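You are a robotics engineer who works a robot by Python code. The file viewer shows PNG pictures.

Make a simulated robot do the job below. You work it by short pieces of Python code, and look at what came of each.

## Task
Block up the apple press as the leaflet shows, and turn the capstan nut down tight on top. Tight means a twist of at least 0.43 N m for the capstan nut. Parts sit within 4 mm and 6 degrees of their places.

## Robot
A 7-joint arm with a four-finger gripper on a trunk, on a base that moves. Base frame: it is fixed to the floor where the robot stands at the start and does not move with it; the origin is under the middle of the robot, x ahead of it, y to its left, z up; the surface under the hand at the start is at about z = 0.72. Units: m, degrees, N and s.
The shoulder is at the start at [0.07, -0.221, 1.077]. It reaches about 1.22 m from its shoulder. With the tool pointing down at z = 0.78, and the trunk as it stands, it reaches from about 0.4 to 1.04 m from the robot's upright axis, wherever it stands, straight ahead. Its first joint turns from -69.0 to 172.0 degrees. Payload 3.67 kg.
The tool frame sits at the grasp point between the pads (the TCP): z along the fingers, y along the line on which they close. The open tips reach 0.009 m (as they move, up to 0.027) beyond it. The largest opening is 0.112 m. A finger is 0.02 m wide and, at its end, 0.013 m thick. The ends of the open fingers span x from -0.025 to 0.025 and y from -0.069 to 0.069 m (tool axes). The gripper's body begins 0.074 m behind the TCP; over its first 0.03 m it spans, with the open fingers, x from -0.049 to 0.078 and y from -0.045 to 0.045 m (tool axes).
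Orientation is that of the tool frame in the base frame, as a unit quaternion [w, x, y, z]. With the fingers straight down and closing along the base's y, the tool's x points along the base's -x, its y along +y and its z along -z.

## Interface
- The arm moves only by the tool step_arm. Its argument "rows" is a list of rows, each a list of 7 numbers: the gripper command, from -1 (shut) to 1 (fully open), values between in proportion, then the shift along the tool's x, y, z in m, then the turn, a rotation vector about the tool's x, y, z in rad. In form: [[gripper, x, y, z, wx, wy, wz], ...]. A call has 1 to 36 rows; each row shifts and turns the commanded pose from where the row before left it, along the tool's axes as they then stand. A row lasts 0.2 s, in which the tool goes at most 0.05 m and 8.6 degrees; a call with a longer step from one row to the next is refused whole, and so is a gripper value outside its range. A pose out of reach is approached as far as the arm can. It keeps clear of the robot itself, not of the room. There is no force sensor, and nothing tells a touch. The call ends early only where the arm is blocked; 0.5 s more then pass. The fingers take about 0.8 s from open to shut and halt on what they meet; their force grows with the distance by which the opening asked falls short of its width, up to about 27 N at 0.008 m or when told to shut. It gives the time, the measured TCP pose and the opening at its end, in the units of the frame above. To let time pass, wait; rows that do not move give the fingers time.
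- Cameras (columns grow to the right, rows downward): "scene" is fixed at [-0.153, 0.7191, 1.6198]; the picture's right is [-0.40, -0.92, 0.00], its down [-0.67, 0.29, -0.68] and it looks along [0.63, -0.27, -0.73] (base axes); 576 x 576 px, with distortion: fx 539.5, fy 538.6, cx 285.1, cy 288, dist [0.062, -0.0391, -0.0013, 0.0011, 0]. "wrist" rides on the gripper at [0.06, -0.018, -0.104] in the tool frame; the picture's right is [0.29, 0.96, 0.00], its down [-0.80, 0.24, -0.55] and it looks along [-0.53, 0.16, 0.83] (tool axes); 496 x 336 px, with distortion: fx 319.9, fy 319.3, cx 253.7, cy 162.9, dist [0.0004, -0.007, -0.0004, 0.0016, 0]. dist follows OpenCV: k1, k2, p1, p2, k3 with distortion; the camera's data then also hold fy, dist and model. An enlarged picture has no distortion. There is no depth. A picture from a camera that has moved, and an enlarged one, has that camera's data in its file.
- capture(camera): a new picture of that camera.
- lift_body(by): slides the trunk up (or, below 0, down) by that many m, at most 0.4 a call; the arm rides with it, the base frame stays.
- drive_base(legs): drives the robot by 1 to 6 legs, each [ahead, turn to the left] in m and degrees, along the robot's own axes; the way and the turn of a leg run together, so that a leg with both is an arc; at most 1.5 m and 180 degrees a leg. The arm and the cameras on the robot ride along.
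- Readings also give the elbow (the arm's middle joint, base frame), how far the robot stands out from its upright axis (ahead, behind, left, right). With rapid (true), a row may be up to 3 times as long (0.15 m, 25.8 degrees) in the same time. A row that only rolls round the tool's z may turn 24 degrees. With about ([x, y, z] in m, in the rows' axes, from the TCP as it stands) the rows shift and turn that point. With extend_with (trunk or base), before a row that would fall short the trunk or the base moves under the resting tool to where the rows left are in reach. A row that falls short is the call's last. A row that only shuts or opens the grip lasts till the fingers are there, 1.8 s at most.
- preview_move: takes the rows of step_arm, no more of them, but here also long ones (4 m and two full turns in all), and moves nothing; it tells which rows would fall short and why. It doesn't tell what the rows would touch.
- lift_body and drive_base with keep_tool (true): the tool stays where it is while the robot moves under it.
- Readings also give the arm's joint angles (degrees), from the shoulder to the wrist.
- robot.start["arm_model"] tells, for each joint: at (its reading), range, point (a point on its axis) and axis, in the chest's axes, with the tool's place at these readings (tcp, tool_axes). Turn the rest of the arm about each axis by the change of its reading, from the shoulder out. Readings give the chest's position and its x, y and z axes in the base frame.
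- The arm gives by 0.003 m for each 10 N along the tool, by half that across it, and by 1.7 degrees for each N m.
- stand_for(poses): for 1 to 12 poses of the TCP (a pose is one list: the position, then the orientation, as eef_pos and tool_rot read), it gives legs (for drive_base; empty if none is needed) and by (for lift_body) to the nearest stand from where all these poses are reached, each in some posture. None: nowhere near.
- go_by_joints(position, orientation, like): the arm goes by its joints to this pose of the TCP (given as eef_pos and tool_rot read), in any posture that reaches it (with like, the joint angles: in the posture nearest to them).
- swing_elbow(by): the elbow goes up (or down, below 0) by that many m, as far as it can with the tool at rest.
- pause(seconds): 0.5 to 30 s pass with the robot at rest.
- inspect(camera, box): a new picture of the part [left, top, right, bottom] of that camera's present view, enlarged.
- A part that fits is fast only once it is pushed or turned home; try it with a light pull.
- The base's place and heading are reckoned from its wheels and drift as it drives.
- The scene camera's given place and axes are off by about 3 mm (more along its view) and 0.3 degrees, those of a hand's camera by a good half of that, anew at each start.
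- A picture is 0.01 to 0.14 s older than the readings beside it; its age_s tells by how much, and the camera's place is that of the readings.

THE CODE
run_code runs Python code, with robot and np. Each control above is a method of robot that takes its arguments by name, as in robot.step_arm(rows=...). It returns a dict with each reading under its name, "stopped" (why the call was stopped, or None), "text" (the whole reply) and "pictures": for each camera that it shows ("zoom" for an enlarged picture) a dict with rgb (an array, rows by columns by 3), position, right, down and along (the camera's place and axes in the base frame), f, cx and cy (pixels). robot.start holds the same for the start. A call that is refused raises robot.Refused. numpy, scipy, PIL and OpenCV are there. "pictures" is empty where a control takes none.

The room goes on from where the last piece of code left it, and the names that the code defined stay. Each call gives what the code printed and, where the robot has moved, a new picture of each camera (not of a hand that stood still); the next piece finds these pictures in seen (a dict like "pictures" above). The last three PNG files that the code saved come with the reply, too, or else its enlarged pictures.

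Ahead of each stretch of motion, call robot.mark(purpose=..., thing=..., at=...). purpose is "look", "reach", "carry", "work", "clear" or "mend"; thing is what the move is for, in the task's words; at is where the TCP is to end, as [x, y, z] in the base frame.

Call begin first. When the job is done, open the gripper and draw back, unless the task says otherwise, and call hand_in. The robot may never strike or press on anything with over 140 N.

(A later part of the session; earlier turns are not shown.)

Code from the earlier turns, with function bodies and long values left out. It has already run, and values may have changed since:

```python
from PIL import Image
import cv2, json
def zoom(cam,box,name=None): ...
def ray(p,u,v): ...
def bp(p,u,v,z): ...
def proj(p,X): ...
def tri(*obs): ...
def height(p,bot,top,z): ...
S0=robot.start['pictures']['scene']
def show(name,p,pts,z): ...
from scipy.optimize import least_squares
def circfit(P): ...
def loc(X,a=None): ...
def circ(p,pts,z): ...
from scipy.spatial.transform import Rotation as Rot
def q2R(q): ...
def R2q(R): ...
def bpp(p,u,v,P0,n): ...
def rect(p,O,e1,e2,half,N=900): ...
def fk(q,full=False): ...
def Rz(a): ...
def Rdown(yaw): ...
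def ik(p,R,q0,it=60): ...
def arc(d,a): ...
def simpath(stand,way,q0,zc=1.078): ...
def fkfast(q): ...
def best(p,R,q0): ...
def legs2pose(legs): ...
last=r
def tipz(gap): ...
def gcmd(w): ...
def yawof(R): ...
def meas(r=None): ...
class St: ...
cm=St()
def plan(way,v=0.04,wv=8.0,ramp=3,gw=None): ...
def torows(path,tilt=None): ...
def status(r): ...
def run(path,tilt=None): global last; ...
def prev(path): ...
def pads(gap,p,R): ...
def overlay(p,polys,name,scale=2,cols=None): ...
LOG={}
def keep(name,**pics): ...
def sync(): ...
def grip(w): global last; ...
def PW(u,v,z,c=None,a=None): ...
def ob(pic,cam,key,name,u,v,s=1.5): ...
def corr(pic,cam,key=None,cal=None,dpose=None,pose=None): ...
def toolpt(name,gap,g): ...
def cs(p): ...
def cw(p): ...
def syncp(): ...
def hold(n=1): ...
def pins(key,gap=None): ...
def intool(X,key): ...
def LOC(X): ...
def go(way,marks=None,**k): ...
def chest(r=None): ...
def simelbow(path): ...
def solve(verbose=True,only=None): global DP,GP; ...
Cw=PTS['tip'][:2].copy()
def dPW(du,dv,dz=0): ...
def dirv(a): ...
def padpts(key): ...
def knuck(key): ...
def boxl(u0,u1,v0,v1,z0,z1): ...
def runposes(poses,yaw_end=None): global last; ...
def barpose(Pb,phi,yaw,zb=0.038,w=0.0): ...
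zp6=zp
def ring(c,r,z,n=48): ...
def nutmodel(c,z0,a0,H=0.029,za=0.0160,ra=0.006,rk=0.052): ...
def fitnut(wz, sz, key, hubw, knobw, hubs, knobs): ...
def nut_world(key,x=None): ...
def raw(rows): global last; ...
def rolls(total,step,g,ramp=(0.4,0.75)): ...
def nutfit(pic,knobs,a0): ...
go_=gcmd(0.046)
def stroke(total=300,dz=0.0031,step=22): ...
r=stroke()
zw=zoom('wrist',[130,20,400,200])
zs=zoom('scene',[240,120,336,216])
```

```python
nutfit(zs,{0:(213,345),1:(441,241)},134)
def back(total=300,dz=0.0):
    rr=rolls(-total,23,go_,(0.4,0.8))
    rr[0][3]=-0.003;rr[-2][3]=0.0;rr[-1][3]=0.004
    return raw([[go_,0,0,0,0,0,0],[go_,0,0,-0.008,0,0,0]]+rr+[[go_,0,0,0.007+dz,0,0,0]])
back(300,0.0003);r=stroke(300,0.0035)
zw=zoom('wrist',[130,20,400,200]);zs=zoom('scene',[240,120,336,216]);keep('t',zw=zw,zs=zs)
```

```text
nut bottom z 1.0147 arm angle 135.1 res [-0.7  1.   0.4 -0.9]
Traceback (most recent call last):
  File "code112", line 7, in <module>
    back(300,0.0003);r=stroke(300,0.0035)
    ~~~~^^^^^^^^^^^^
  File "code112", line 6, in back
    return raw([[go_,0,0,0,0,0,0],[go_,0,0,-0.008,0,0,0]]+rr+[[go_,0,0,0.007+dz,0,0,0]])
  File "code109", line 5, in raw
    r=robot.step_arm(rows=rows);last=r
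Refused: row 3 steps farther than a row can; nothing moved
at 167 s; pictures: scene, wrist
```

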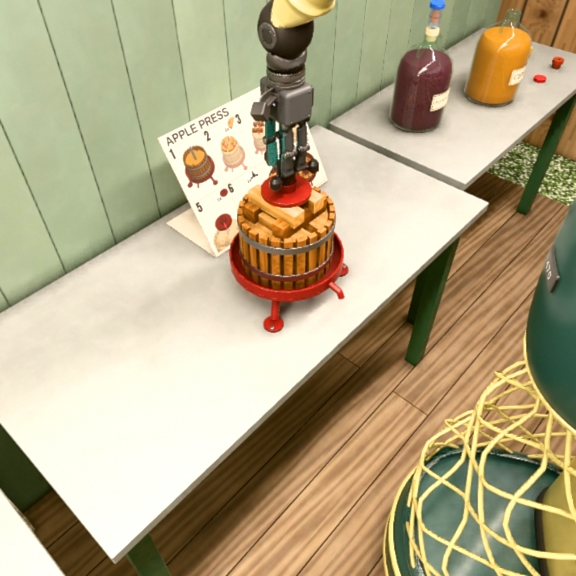

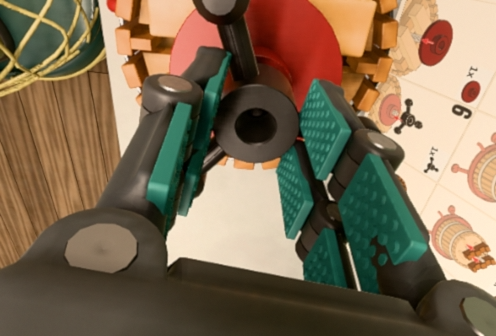

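```python
def back(total=300,dz=0.0):
    rr=rolls(-(total-16),23.5,go_,(0.75,))
    return raw([[go_,0,0,0,0,0,0],[go_,0,0,-0.008,0,0,0],[go_,0,0,-0.003,0,0,np.radians(-8)]]+rr+[[go_,0,0,0.004,0,0,np.radians(-8)],[go_,0,0,0.007+dz,0,0,0]])
back(300,0.0003);r=stroke(300,0.0034)
zw=zoom('wrist',[130,20,400,200]);zs=zoom('scene',[240,120,336,216]);keep('t',zw=zw,zs=zs)
```

```text
t 171.0 pos [0.6405 0.3788 1.0616] err mm [ 0.6 -0.7 -0. ] yaw -135.84 rot err [-0.26  0.02  0.16] gap 0.0458 q [143.0, 44.8, 29.8, 121.4, -65.5, -60.1, -119.2] stopped None
t 175.3 pos [0.64   0.3788 1.0595] err mm [ 0.1 -0.7  1.3] yaw -76.19 rot err [-0.11  0.23 -0.19] gap 0.0354 q [151.1, -9.9, -12.6, 121.5, 26.5, -34.6, 101.8] stopped None
at 175 s; pictures: scene, wrist, 315_zoom.png, 316_zoom.png
```

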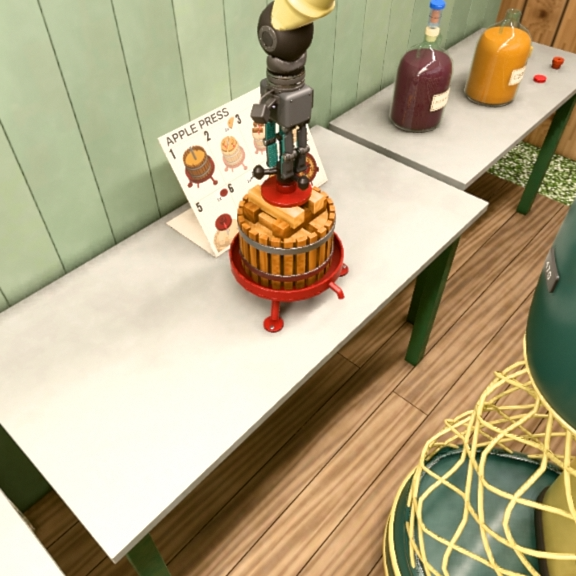

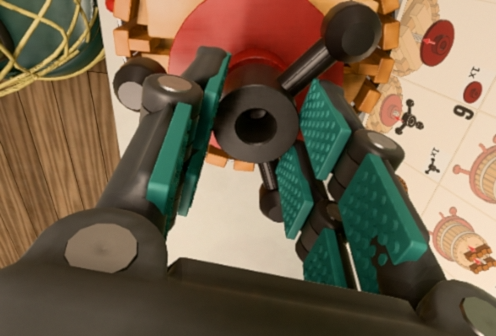

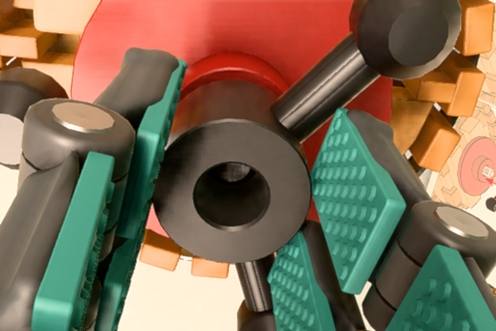

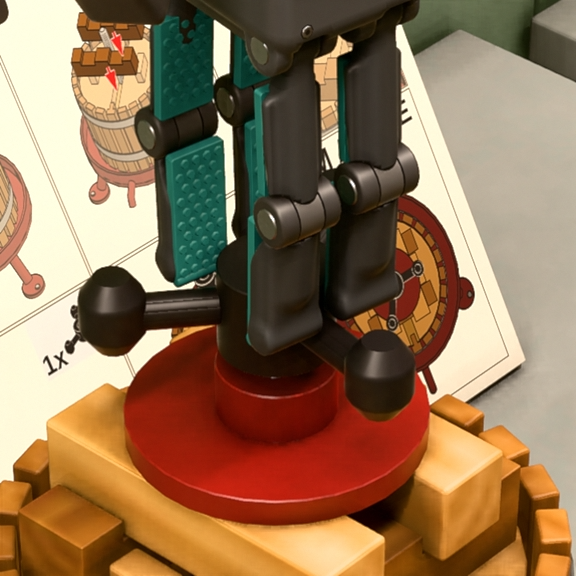

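```python
nutfit(zs,{0:(109,277),1:(382,340)},74)
back(300,0.0);r=stroke(300,0.0033)
zw=zoom('wrist',[130,20,400,200]);zs=zoom('scene',[240,120,336,216]);zs2=zoom('scene',[267,168,307,208]);keep('u',zw=zw,zs=zs)
```

```text
nut bottom z 1.0115 arm angle 74.9 res [ 1.5 -0.3  0.2  0.3]
t 179.5 pos [0.6392 0.378  1.0595] err mm [-0.7 -1.5  1.3] yaw -135.84 rot err [-0.36 -0.02  0.16] gap 0.046 q [142.4, 45.5, 30.6, 121.7, -66.4, -60.6, -118.3] stopped None
t 183.5 pos [0.6393 0.3782 1.0563] err mm [-0.6 -1.3  1.4] yaw -76.35 rot err [ 0.05  0.25 -0.35] gap 0.0351 q [151.1, -8.3, -11.5, 121.6, 23.8, -33.4, 104.4] stopped None
at 183 s; pictures: scene, wrist, 320_zoom.png, 321_zoom.png, 322_zoom.png
```

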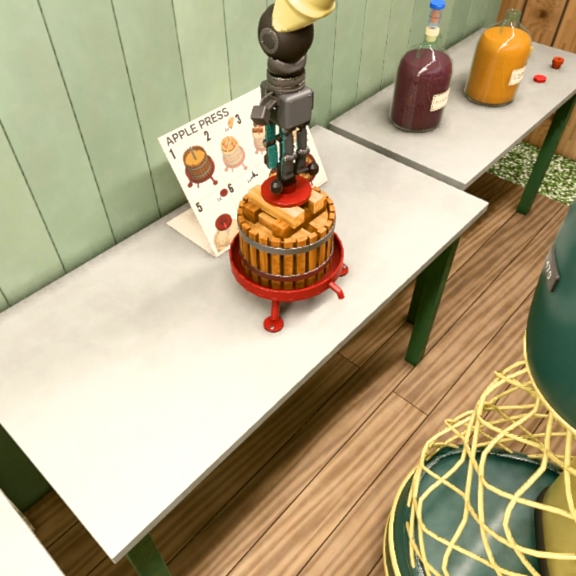

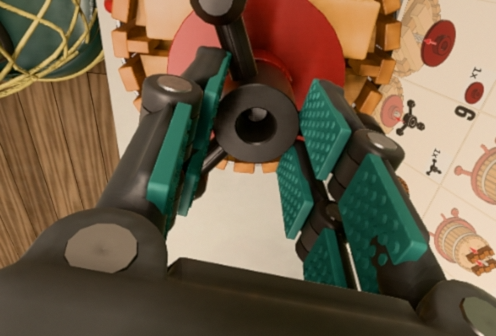

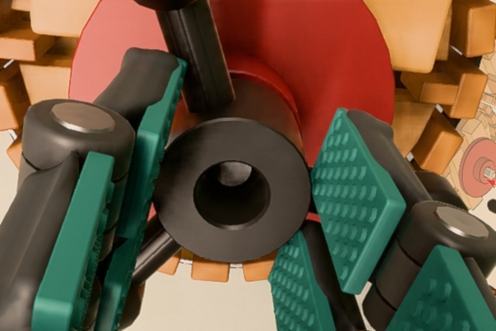

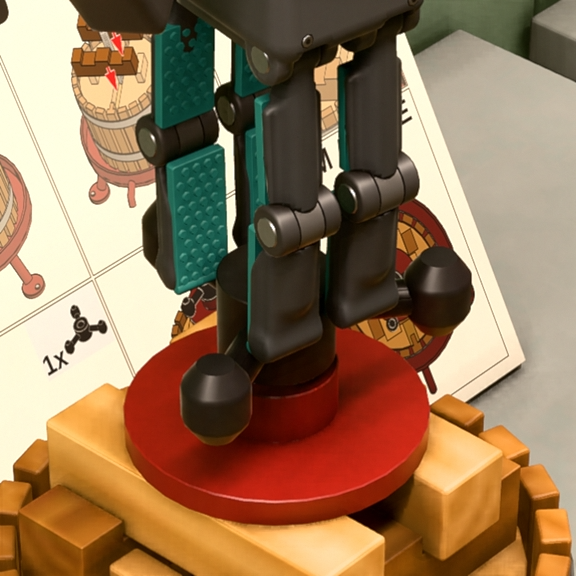

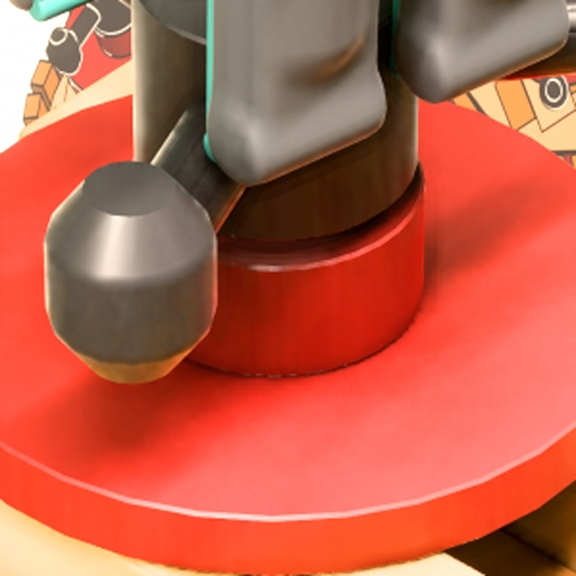

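```python
nutfit(zs,{0:(216,364),1:(439,258)},134)
back(300,0.0)
rr=rolls(300,22,-1,(0.38,0.75))
ang=[8,16]+[22]*9+[18,14,12,10,8,6,6,4];print(sum(ang))
r=raw([[-1,0,0,0,0,0,0]]+[[-1,0,0,0.0032*a/300,0,0,np.radians(a)] for a in ang])
zw=zoom('wrist',[130,20,400,200]);zs=zoom('scene',[240,120,336,216]);zs2=zoom('scene',[267,168,307,208]);keep('v',zw=zw,zs=zs)
```

```text
nut bottom z 1.0079 arm angle 136.1 res [-0.7  1.2  1.1 -1.1]
t 187.7 pos [0.6399 0.3776 1.0575] err mm [ 0.  -1.9  2.6] yaw -135.95 rot err [-0.3   0.13  0.05] gap 0.0459 q [141.8, 45.9, 31.0, 121.8, -67.0, -60.7, -117.7] stopped None
300
t 192.4 pos [0.6394 0.379  1.0555] err mm [-0.5 -0.5  3.8] yaw -75.94 rot err [-0.18  0.14  0.06] gap 0.0354 q [151.1, -7.4, -10.8, 121.5, 21.4, -33.1, 106.3] stopped None
at 192 s; pictures: scene, wrist, 326_zoom.png, 327_zoom.png, 328_zoom.png
```

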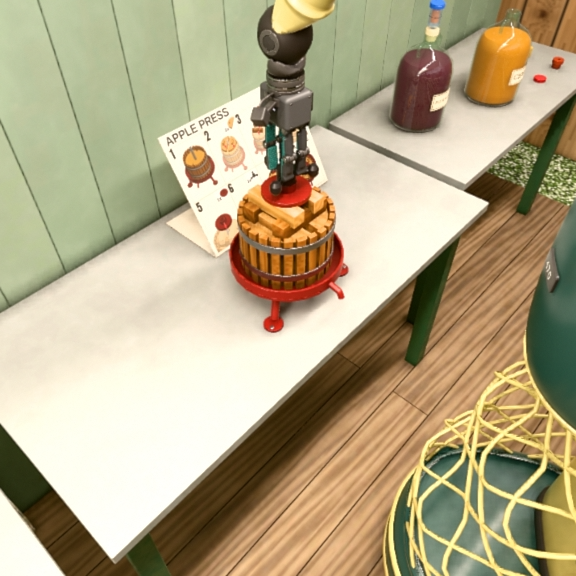

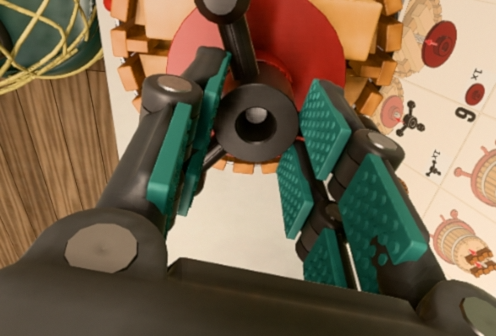

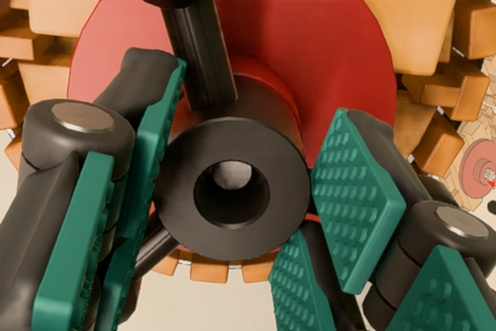

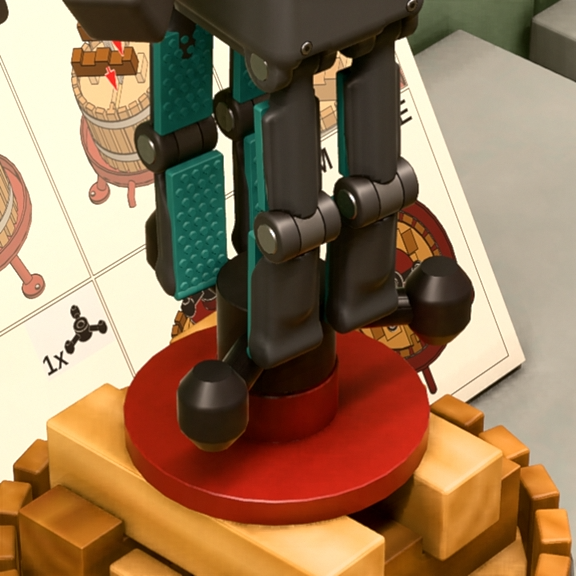

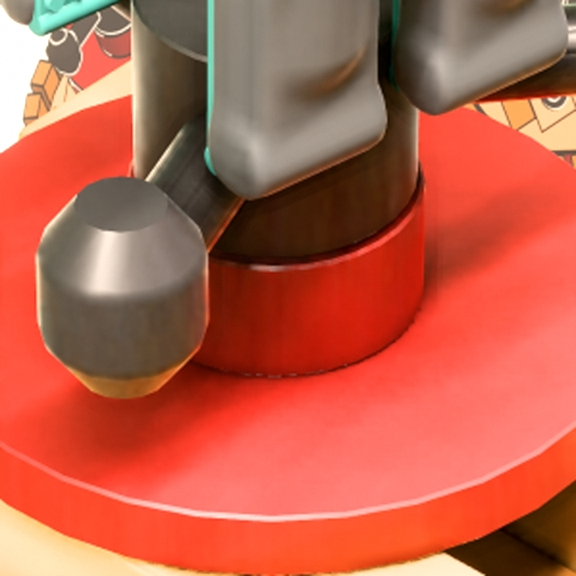

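```python
def nutang(a_guess=None):
    z=zoom('scene',[255,155,325,215]);return z
zA0=nutang()
def fkyaw(r):
    c,Rc=chest(r);p,R=fk(np.array(r['joint angles']));return yawof(Rc@R)
print('fk yaw',fkyaw(last))
r=raw([[-1,0,0,0,0,0,np.radians(1.5)]]*2);print('fk yaw',fkyaw(r),'cmd',cm.yaw)
zA1=nutang()
```

```text
fk yaw -76.01862888252624
t 193.2 pos [0.6392 0.379  1.0554] err mm [-0.7 -0.5  3.7] yaw -78.8 rot err [-0.22 -0.27  0.2 ] gap 0.0355 q [151.1, -8.1, -11.2, 121.7, 22.7, -32.9, 108.0] stopped None
fk yaw -78.84843418588468 cmd -79.00000000000009
at 193 s; pictures: scene, wrist, 330_zoom.png, 332_zoom.png
```

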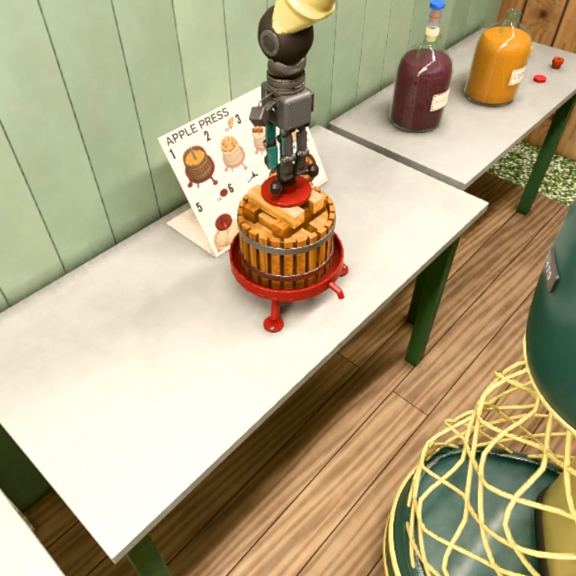

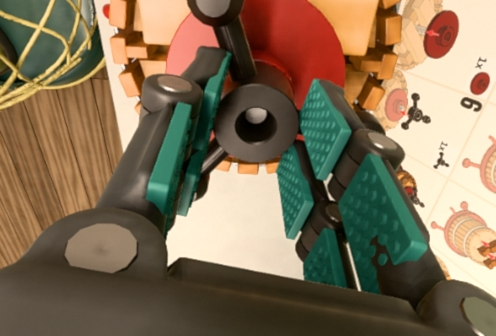

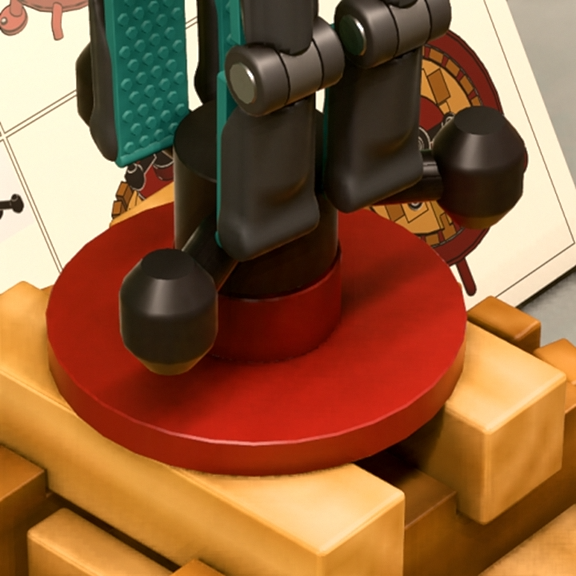

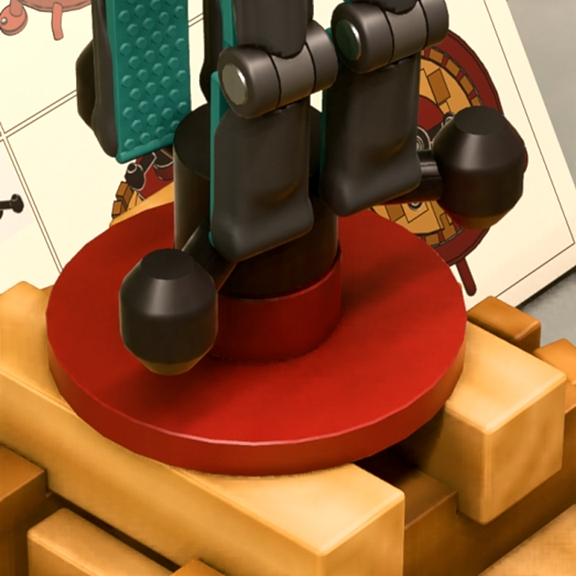

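```python
x=nutfit(zA1,{0:(167,264),1:(481,121)},134);alpha=x[1];znut=x[0]
offs=np.array([-0.0003,-0.001,0.001])  # measured minus commanded, free air
cm.p=cm.p+offs
def pushpose(th,z=1.0205,clear=0.006):
    a=alpha-th;P=np.r_[Cw,z]+(0.036+clear)*dirv(a+90)-0.0105*dirv(a);return P,a-90
P0,y0=pushpose(0)
robot.mark(purpose='reach',thing='capstan nut',at=list(map(float,P0)))
raw([[go_,0,0,0,0,0,0],[go_,0,0,-0.013,0,0,0]])
pa=plan([(cm.p+[0,0,0.002]+0.3*np.r_[(P0-cm.p)[:2],0],cm.yaw+45,0.112),((P0[0],P0[1],1.062),y0-3,0.112),((P0[0],P0[1],1.045),y0,0.112)],v=0.012,wv=8.4,ramp=2)
run(pa)
zs=zoom('scene',[240,125,350,235]);zw=zoom('wrist',[0,0,496,336]);keep('w',zw=zw,zs=zs)
```

```text
nut bottom z 1.0052 arm angle 134.6 res [-0.4  0.5 -0.1 -0.5]
t 194.7 pos [0.6414 0.3787 1.0673] err mm [1.8 0.2 1.6] yaw -79.13 rot err [-0.09  0.07 -0.13] gap 0.0461 q [152.1, -8.1, -11.6, 121.3, 22.5, -34.6, 108.1] stopped None
t 198.7 pos [0.6182 0.3396 1.0482] err mm [ 1.1 -0.2  3.2] yaw 44.56 rot err [-0.3   0.13 -0.05] gap 0.1121 q [155.0, 15.9, 2.4, 127.4, -31.0, -31.3, 32.6] stopped None
at 199 s; pictures: scene, wrist, 336_zoom.png, 337_zoom.png
```

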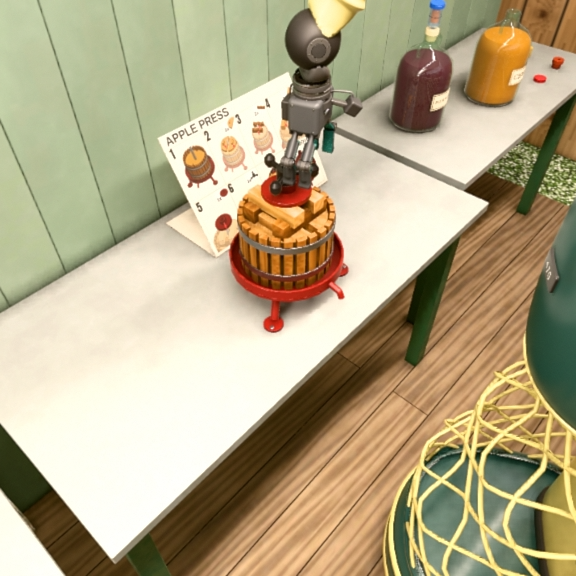

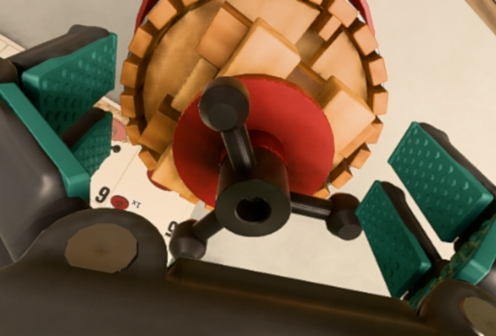

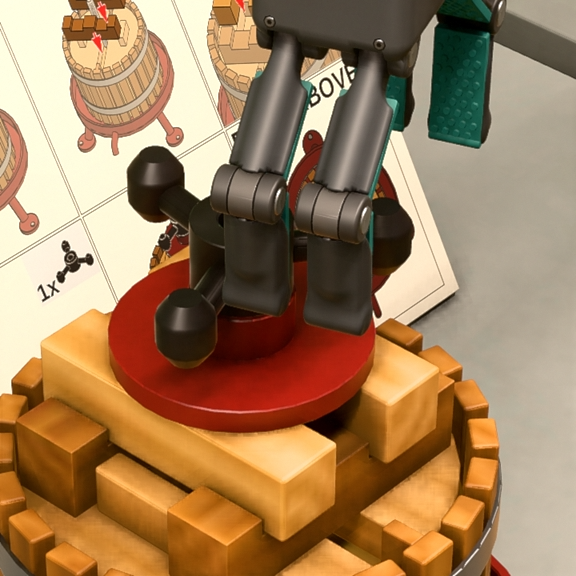

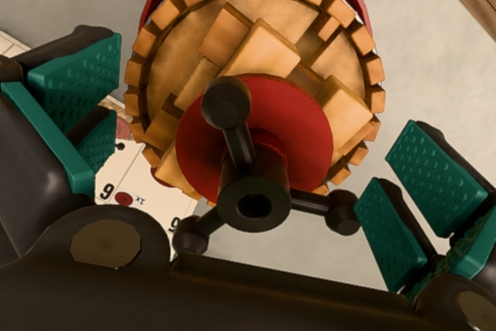

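```python
print('hub',intool(bp(cw(zw),254,206,znut+0.029),'w'),'knob',intool(bp(cw(zw),346,220,znut+0.029),'w'))
def pushpose(th,z=1.0185,clear=0.006):
    a=alpha-th;P=np.r_[Cw,z]+(0.036+clear)*dirv(a+90)-0.009*dirv(a);return P,a-90
def pp(th):
    P,y=pushpose(th);return (P,y,0.112)
run(plan([pp(0)],v=0.012,ramp=2))
robot.mark(purpose='work',thing='capstan nut',at=list(map(float,pushpose(10)[0])))
run([pp(2.5),pp(5)])
HIST=[]
def probe(th):
    z=zoom('scene',[255,155,325,215]);p,R=meas()
    a=alpha-th;e=p-cm.p
    HIST.append(dict(th=th,tw=yawof(R)-cm.yaw,twfk=fkyaw(last)-cm.yaw,lag=e@dirv(a+90),z=z))
    print('th',th,'twist',round(HIST[-1]['tw'],2),round(HIST[-1]['twfk'],2),'lag mm',round(HIST[-1]['lag']*1e3,1))
probe(5)
```

```text
hub [[-0.0401  0.0109  0.0137]] knob [[-0.0356  0.0588  0.0137]]
t 200.0 pos [0.6165 0.3417 1.0204] err mm [0.4 0.8 1.9] yaw 44.56 rot err [-0.3   0.13 -0.05] gap 0.1121 q [152.0, 14.7, 1.9, 127.7, -31.4, -27.6, 33.1] stopped None
t 200.7 pos [0.6132 0.3436 1.0205] err mm [0.2 0.5 2. ] yaw 39.62 rot err [-0.19  0.18  0.01] gap 0.1121 q [151.9, 13.5, 1.6, 127.8, -29.0, -27.0, 36.3] stopped None
th 5 twist 0.01 -0.02 lag mm -0.5
at 201 s; pictures: scene, wrist, 341_zoom.png
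```

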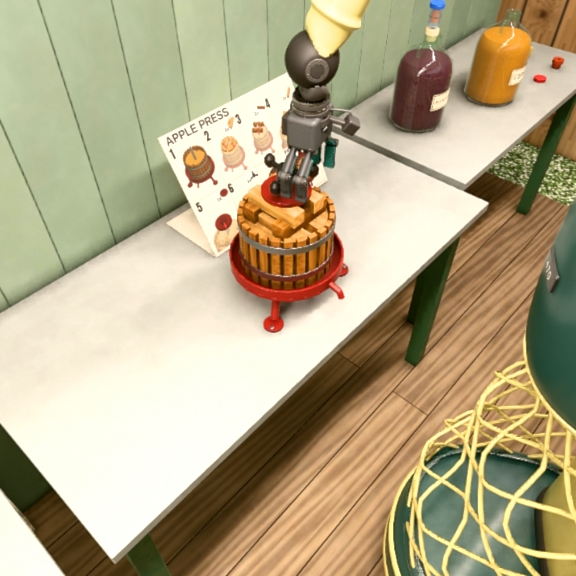

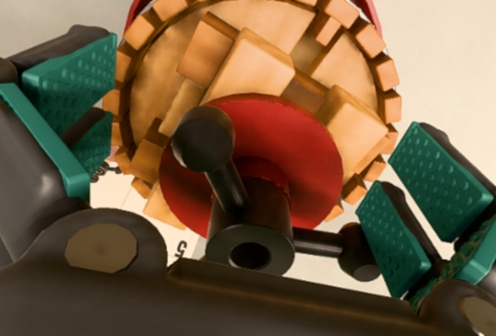

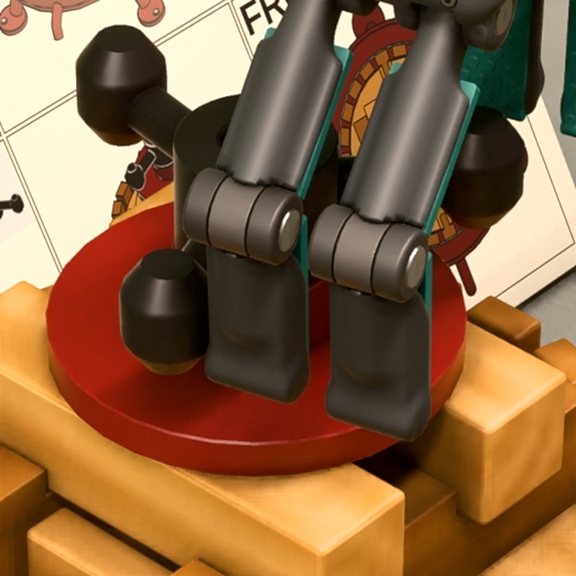

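```python
ref=HIST[0]['z']
def nutturn(z):
    g0=cv2.cvtColor(ref['rgb'],cv2.COLOR_RGB2GRAY).astype(np.float32);g1=cv2.cvtColor(z['rgb'],cv2.COLOR_RGB2GRAY).astype(np.float32)
    t=g0[262:365,125:190];m=cv2.matchTemplate(np.minimum(g1,70),np.minimum(t,70),cv2.TM_SQDIFF)
    m=m[200:300,0:160];j,i=np.unravel_index(np.argmin(m),m.shape);d=np.array([i-125,j+200-262])
    k0=proj(cs(ref),np.r_[Cw,znut+0.02]+0.0523*dirv(alpha))[0]
    A=np.arange(-3,45,0.05);E=[np.linalg.norm(proj(cs(ref),np.r_[Cw,znut+0.02-a/360*0.004]+0.0523*dirv(alpha-a))[0]-k0-d) for a in A]
    return round(A[int(np.argmin(E))],2),d
for th in (7.5,9.5,11.5):
    run([pp(th)]);probe(th);print('   nut turned',nutturn(HIST[-1]['z']))
    if HIST[-1]['tw']>1.3: break
```

```text
t 201.2 pos [0.6108 0.3441 1.0202] err mm [-0.8 -0.2  1.7] yaw 37.2 rot err [-0.15  0.07  0.09] gap 0.1115 q [151.9, 12.9, 1.5, 127.8, -27.8, -26.7, 37.8] stopped None
th 7.5 twist 0.09 0.1 lag mm 0.7
   nut turned (np.float64(-0.0), array([0, 0]))
t 201.9 pos [0.6107 0.344  1.0187] err mm [ 0.2 -1.3  0.2] yaw 35.53 rot err [-0.21  0.29  0.42] gap 0.1115 q [151.9, 12.5, 1.5, 127.9, -26.9, -26.7, 38.8] stopped None
th 9.5 twist 0.42 0.5 lag mm 0.6
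   nut turned (np.float64(-0.0), array([0, 0]))
t 202.6 pos [0.6073 0.344  1.0186] err mm [-2.1 -2.3  0.1] yaw 33.83 rot err [-0.24  0.41  0.72] gap 0.1115 q [151.8, 12.1, 1.5, 127.9, -26.0, -26.5, 39.9] stopped None
th 11.5 twist 0.72 0.78 lag mm 3.0
   nut turned (np.float64(0.25), array([-1,  0]))
at 203 s; pictures: scene, wrist, 344_zoom.png, 346_zoom.png, 348_zoom.png
```

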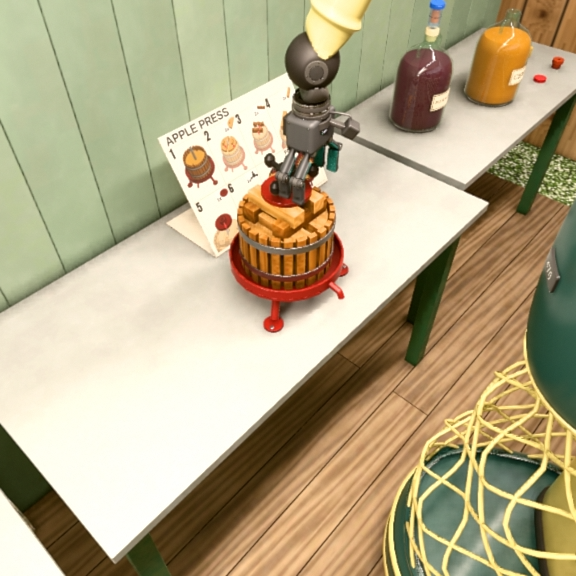

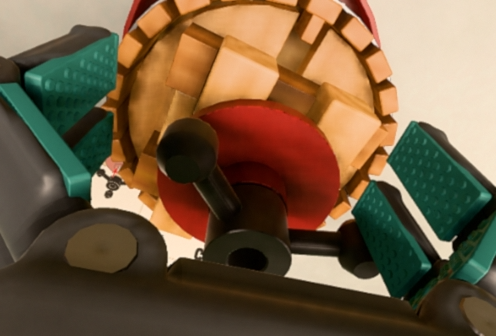

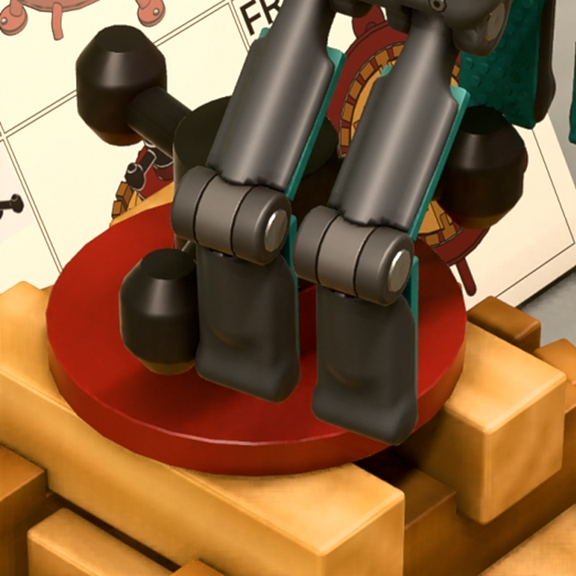

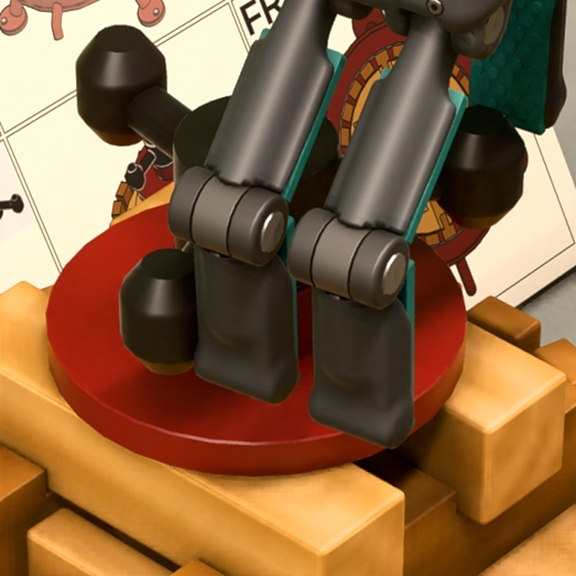

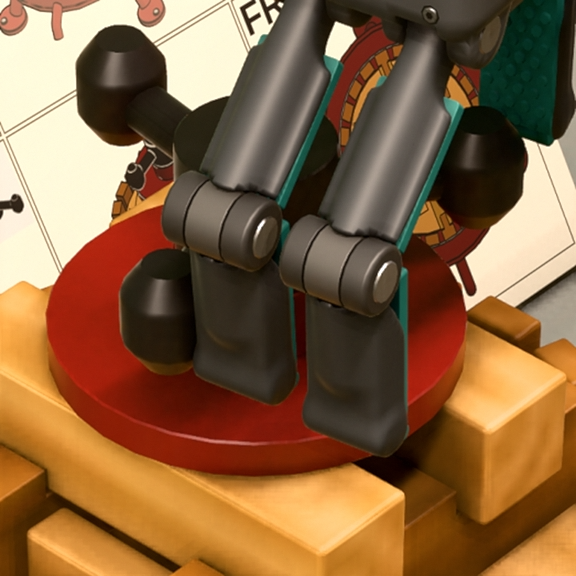

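```python
for th in (13.5,15.5):
    run([pp(th)]);probe(th);print('   nut turned',nutturn(HIST[-1]['z']))
    if HIST[-1]['tw']>1.3: break
```

```text
t 203.2 pos [0.6051 0.3442 1.0186] err mm [-3.2 -3.2  0.1] yaw 32.41 rot err [-0.31  0.27  1.3 ] gap 0.1113 q [151.8, 11.7, 1.4, 128.0, -25.3, -26.3, 40.9] stopped None
th 13.5 twist 1.3 1.28 lag mm 4.4
   nut turned (np.float64(0.25), array([-1,  0]))
at 203 s; pictures: scene, wrist, 351_zoom.png
```

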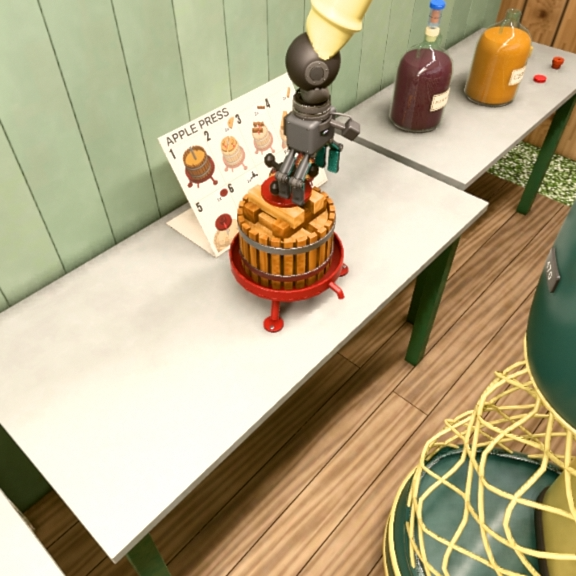

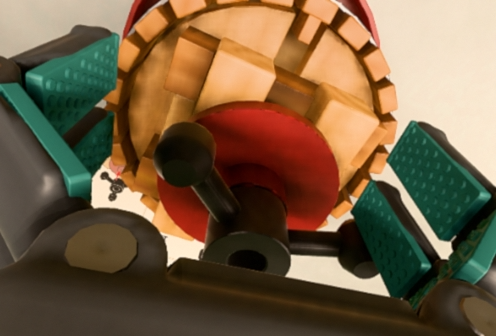

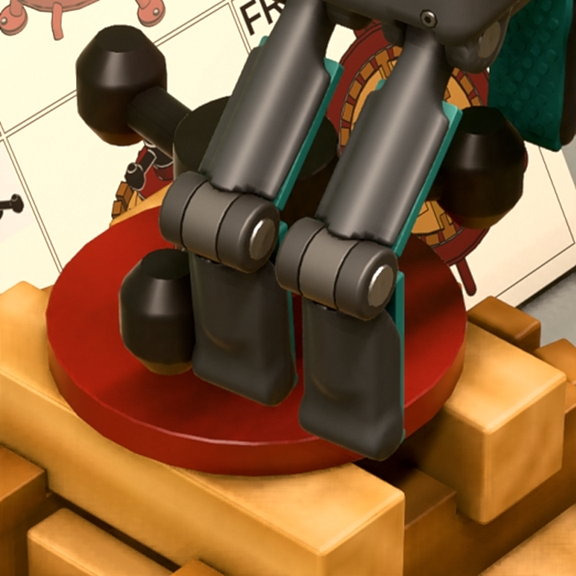

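```python
end=np.array([0.55,0.22,1.13])
robot.mark(purpose='clear',thing='capstan nut',at=list(map(float,end)))
P2,y2_=pushpose(1)
pa=[pp(8),pp(2)]
cm_save=(cm.p.copy(),cm.yaw);cm.p,cm.yaw=pa[-1][0],pa[-1][1]
pa+=plan([(P2+[0,0,0.045],y2_,0.112),(P2+[-0.015,-0.025,0.09],y2_,0.112),(end,y2_,0.112)],v=0.03,ramp=2)
cm.p,cm.yaw=cm_save
r=run(pa)
zf1=zoom('scene',[235,160,339,264]);zf2=zoom('scene',[255,155,325,215]);zf3=zoom('wrist',[200,60,496,300])
print(nutturn(zf2))
```

```text
t 206.8 pos [0.5497 0.2202 1.1318] err mm [-0.3  0.2  1.8] yaw 43.43 rot err [ 0.    0.   -0.18] gap 0.1119 q [169.6, 56.0, 19.7, 142.1, -62.9, -68.3, 67.0] stopped None
(np.float64(-0.25), array([1, 0]))
at 207 s; pictures: scene, wrist, 354_zoom.png, 355_zoom.png, 356_zoom.png
```

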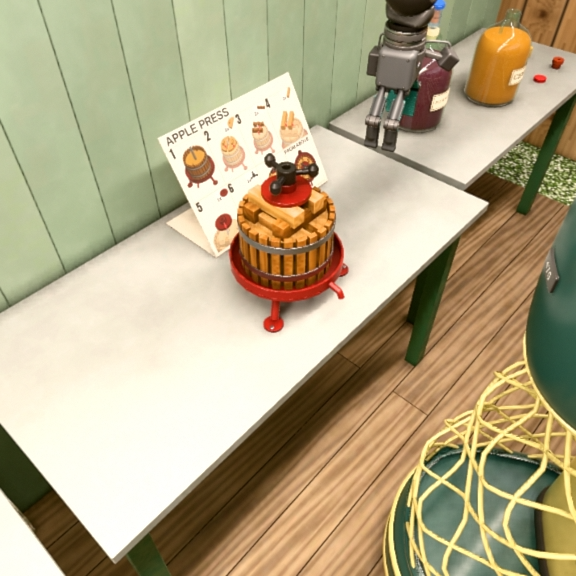

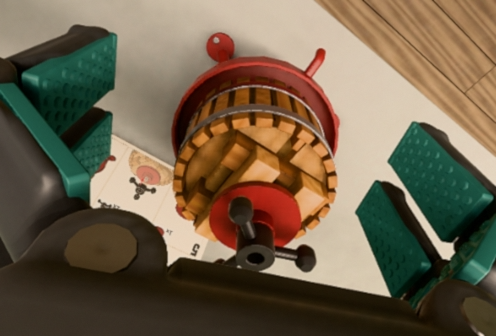

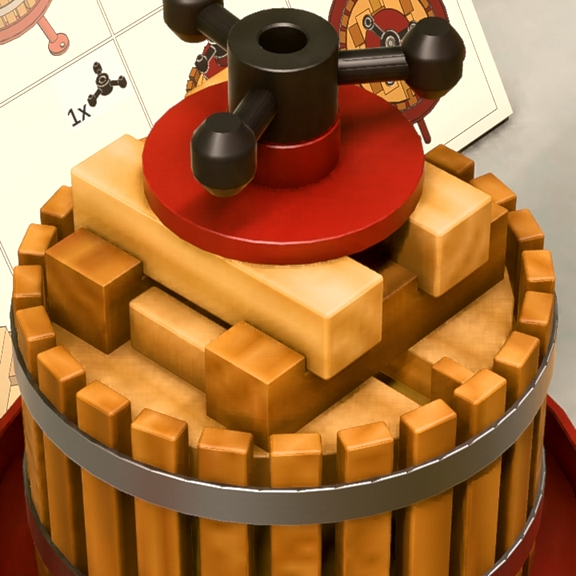

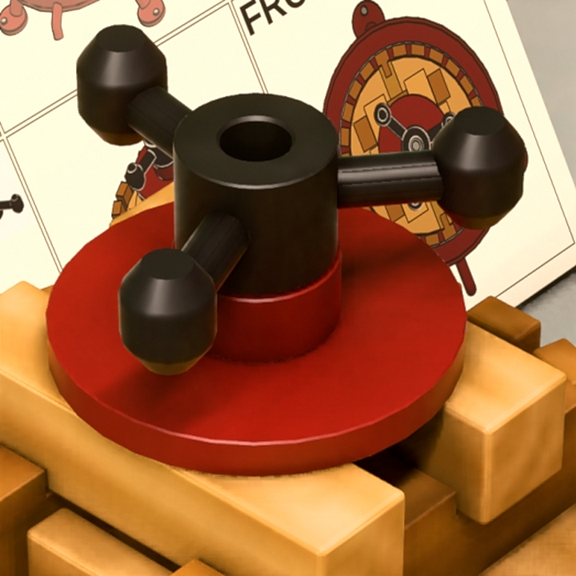

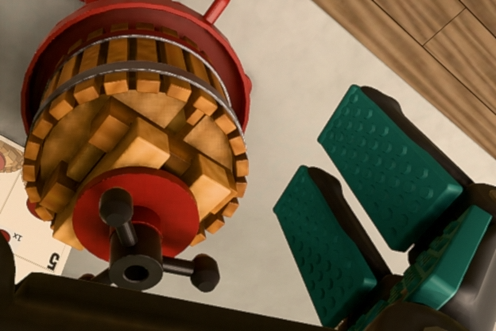

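```python
zf=zoom('scene',[230,150,350,270]);zg_=zoom('scene',[272,170,302,200])
print('blocks',LOC(np.array([bp(cs(zf1),u,v,0.9535) for u,v in [(45,250),(105,285),(205,346),(267,385),(506,210)]])))
print('bars',LOC(np.array([bp(cs(zf1),u,v,0.9745) for u,v in [(71,169),(328,317),(384,275),(440,235),(492,195)]])))
print('knob',LOC(np.array([bp(cs(zf1),u,v,0.943) for u,v in [(130,300)]])))
d=cv2.absdiff(zf['rgb'],zp6['rgb'])
Image.fromarray(np.hstack([zf['rgb'],d])).save('diff.png')
s_now=robot.capture(camera='scene')['pictures']['scene']['rgb']
Image.fromarray(np.hstack([S0['rgb'],s_now])).save('both.png')
Image.fromarray(zg_['rgb']).save('seat.png')
```

```text
blocks [[ 0.0545  0.0671  0.9535]
 [ 0.0246  0.0666  0.9535]
 [-0.0245  0.0669  0.9535]
 [-0.0544  0.0675  0.9535]
 [-0.0526 -0.0621  0.9535]]
bars [[ 0.0607  0.0463  0.9745]
 [-0.0624  0.0457  0.9745]
 [-0.0616  0.0159  0.9745]
 [-0.0614 -0.0138  0.9745]
 [-0.0601 -0.0435  0.9745]]
knob [[0.0216 0.0577 0.943 ]]
at 207 s; pictures: diff.png, both.png, seat.png
```

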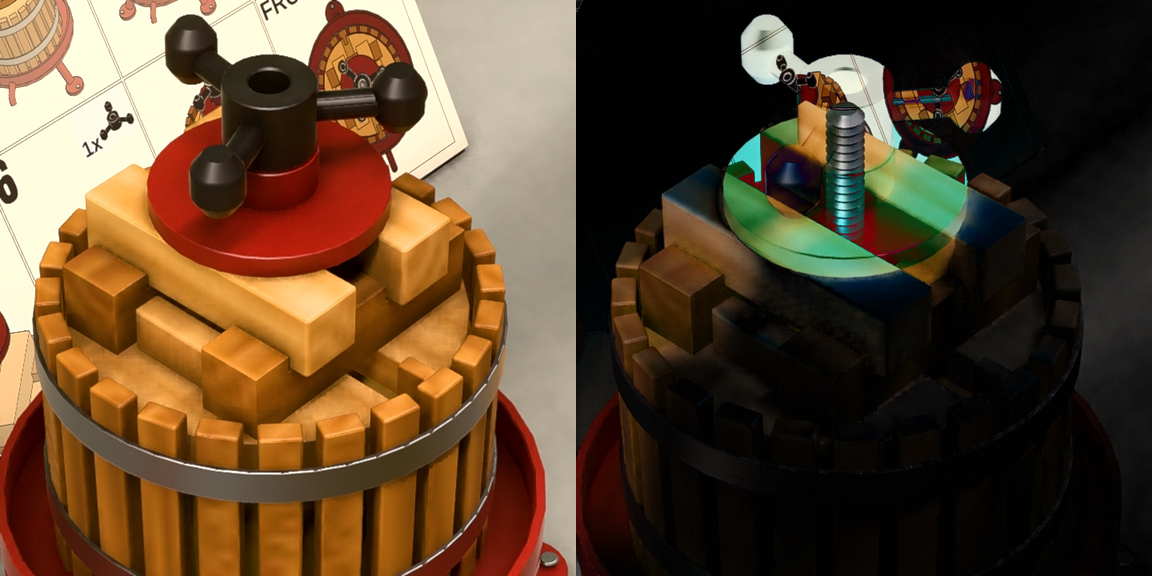

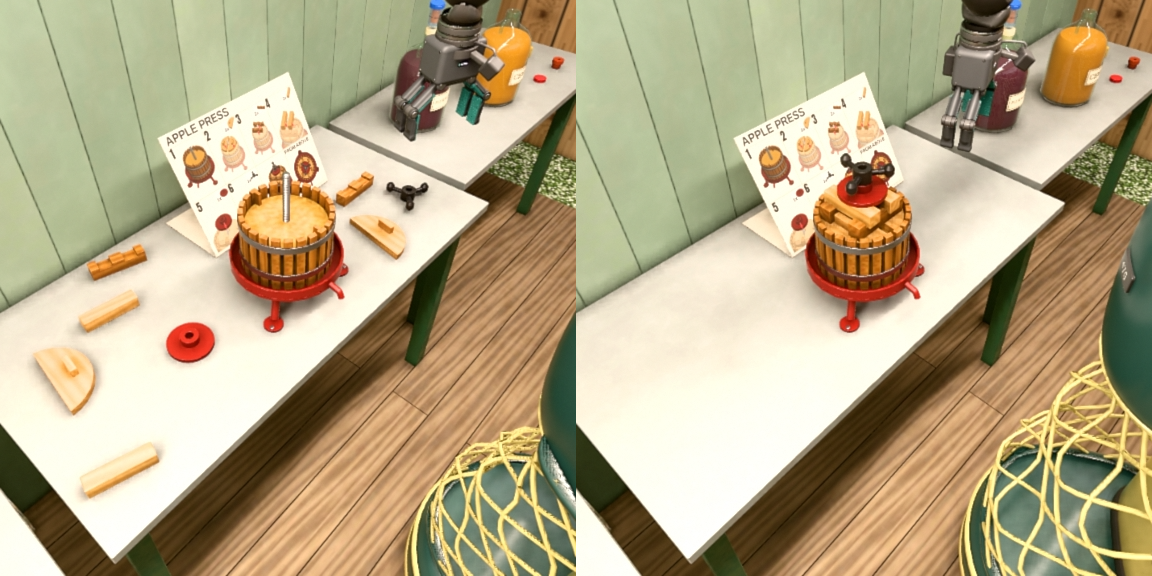

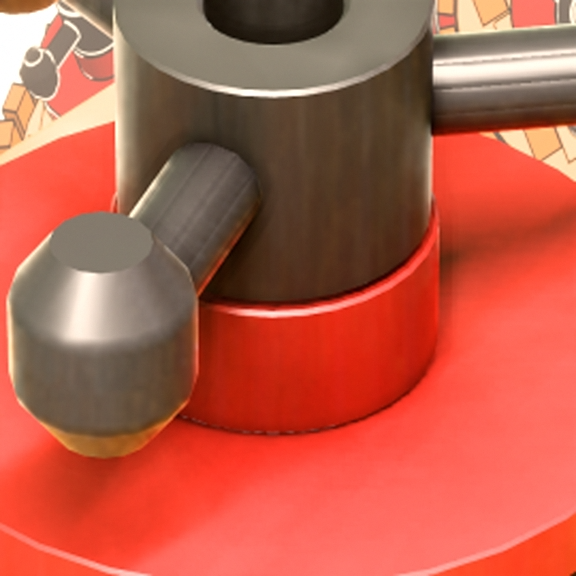

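Request:
hand_in()

```text
Handed in.
```

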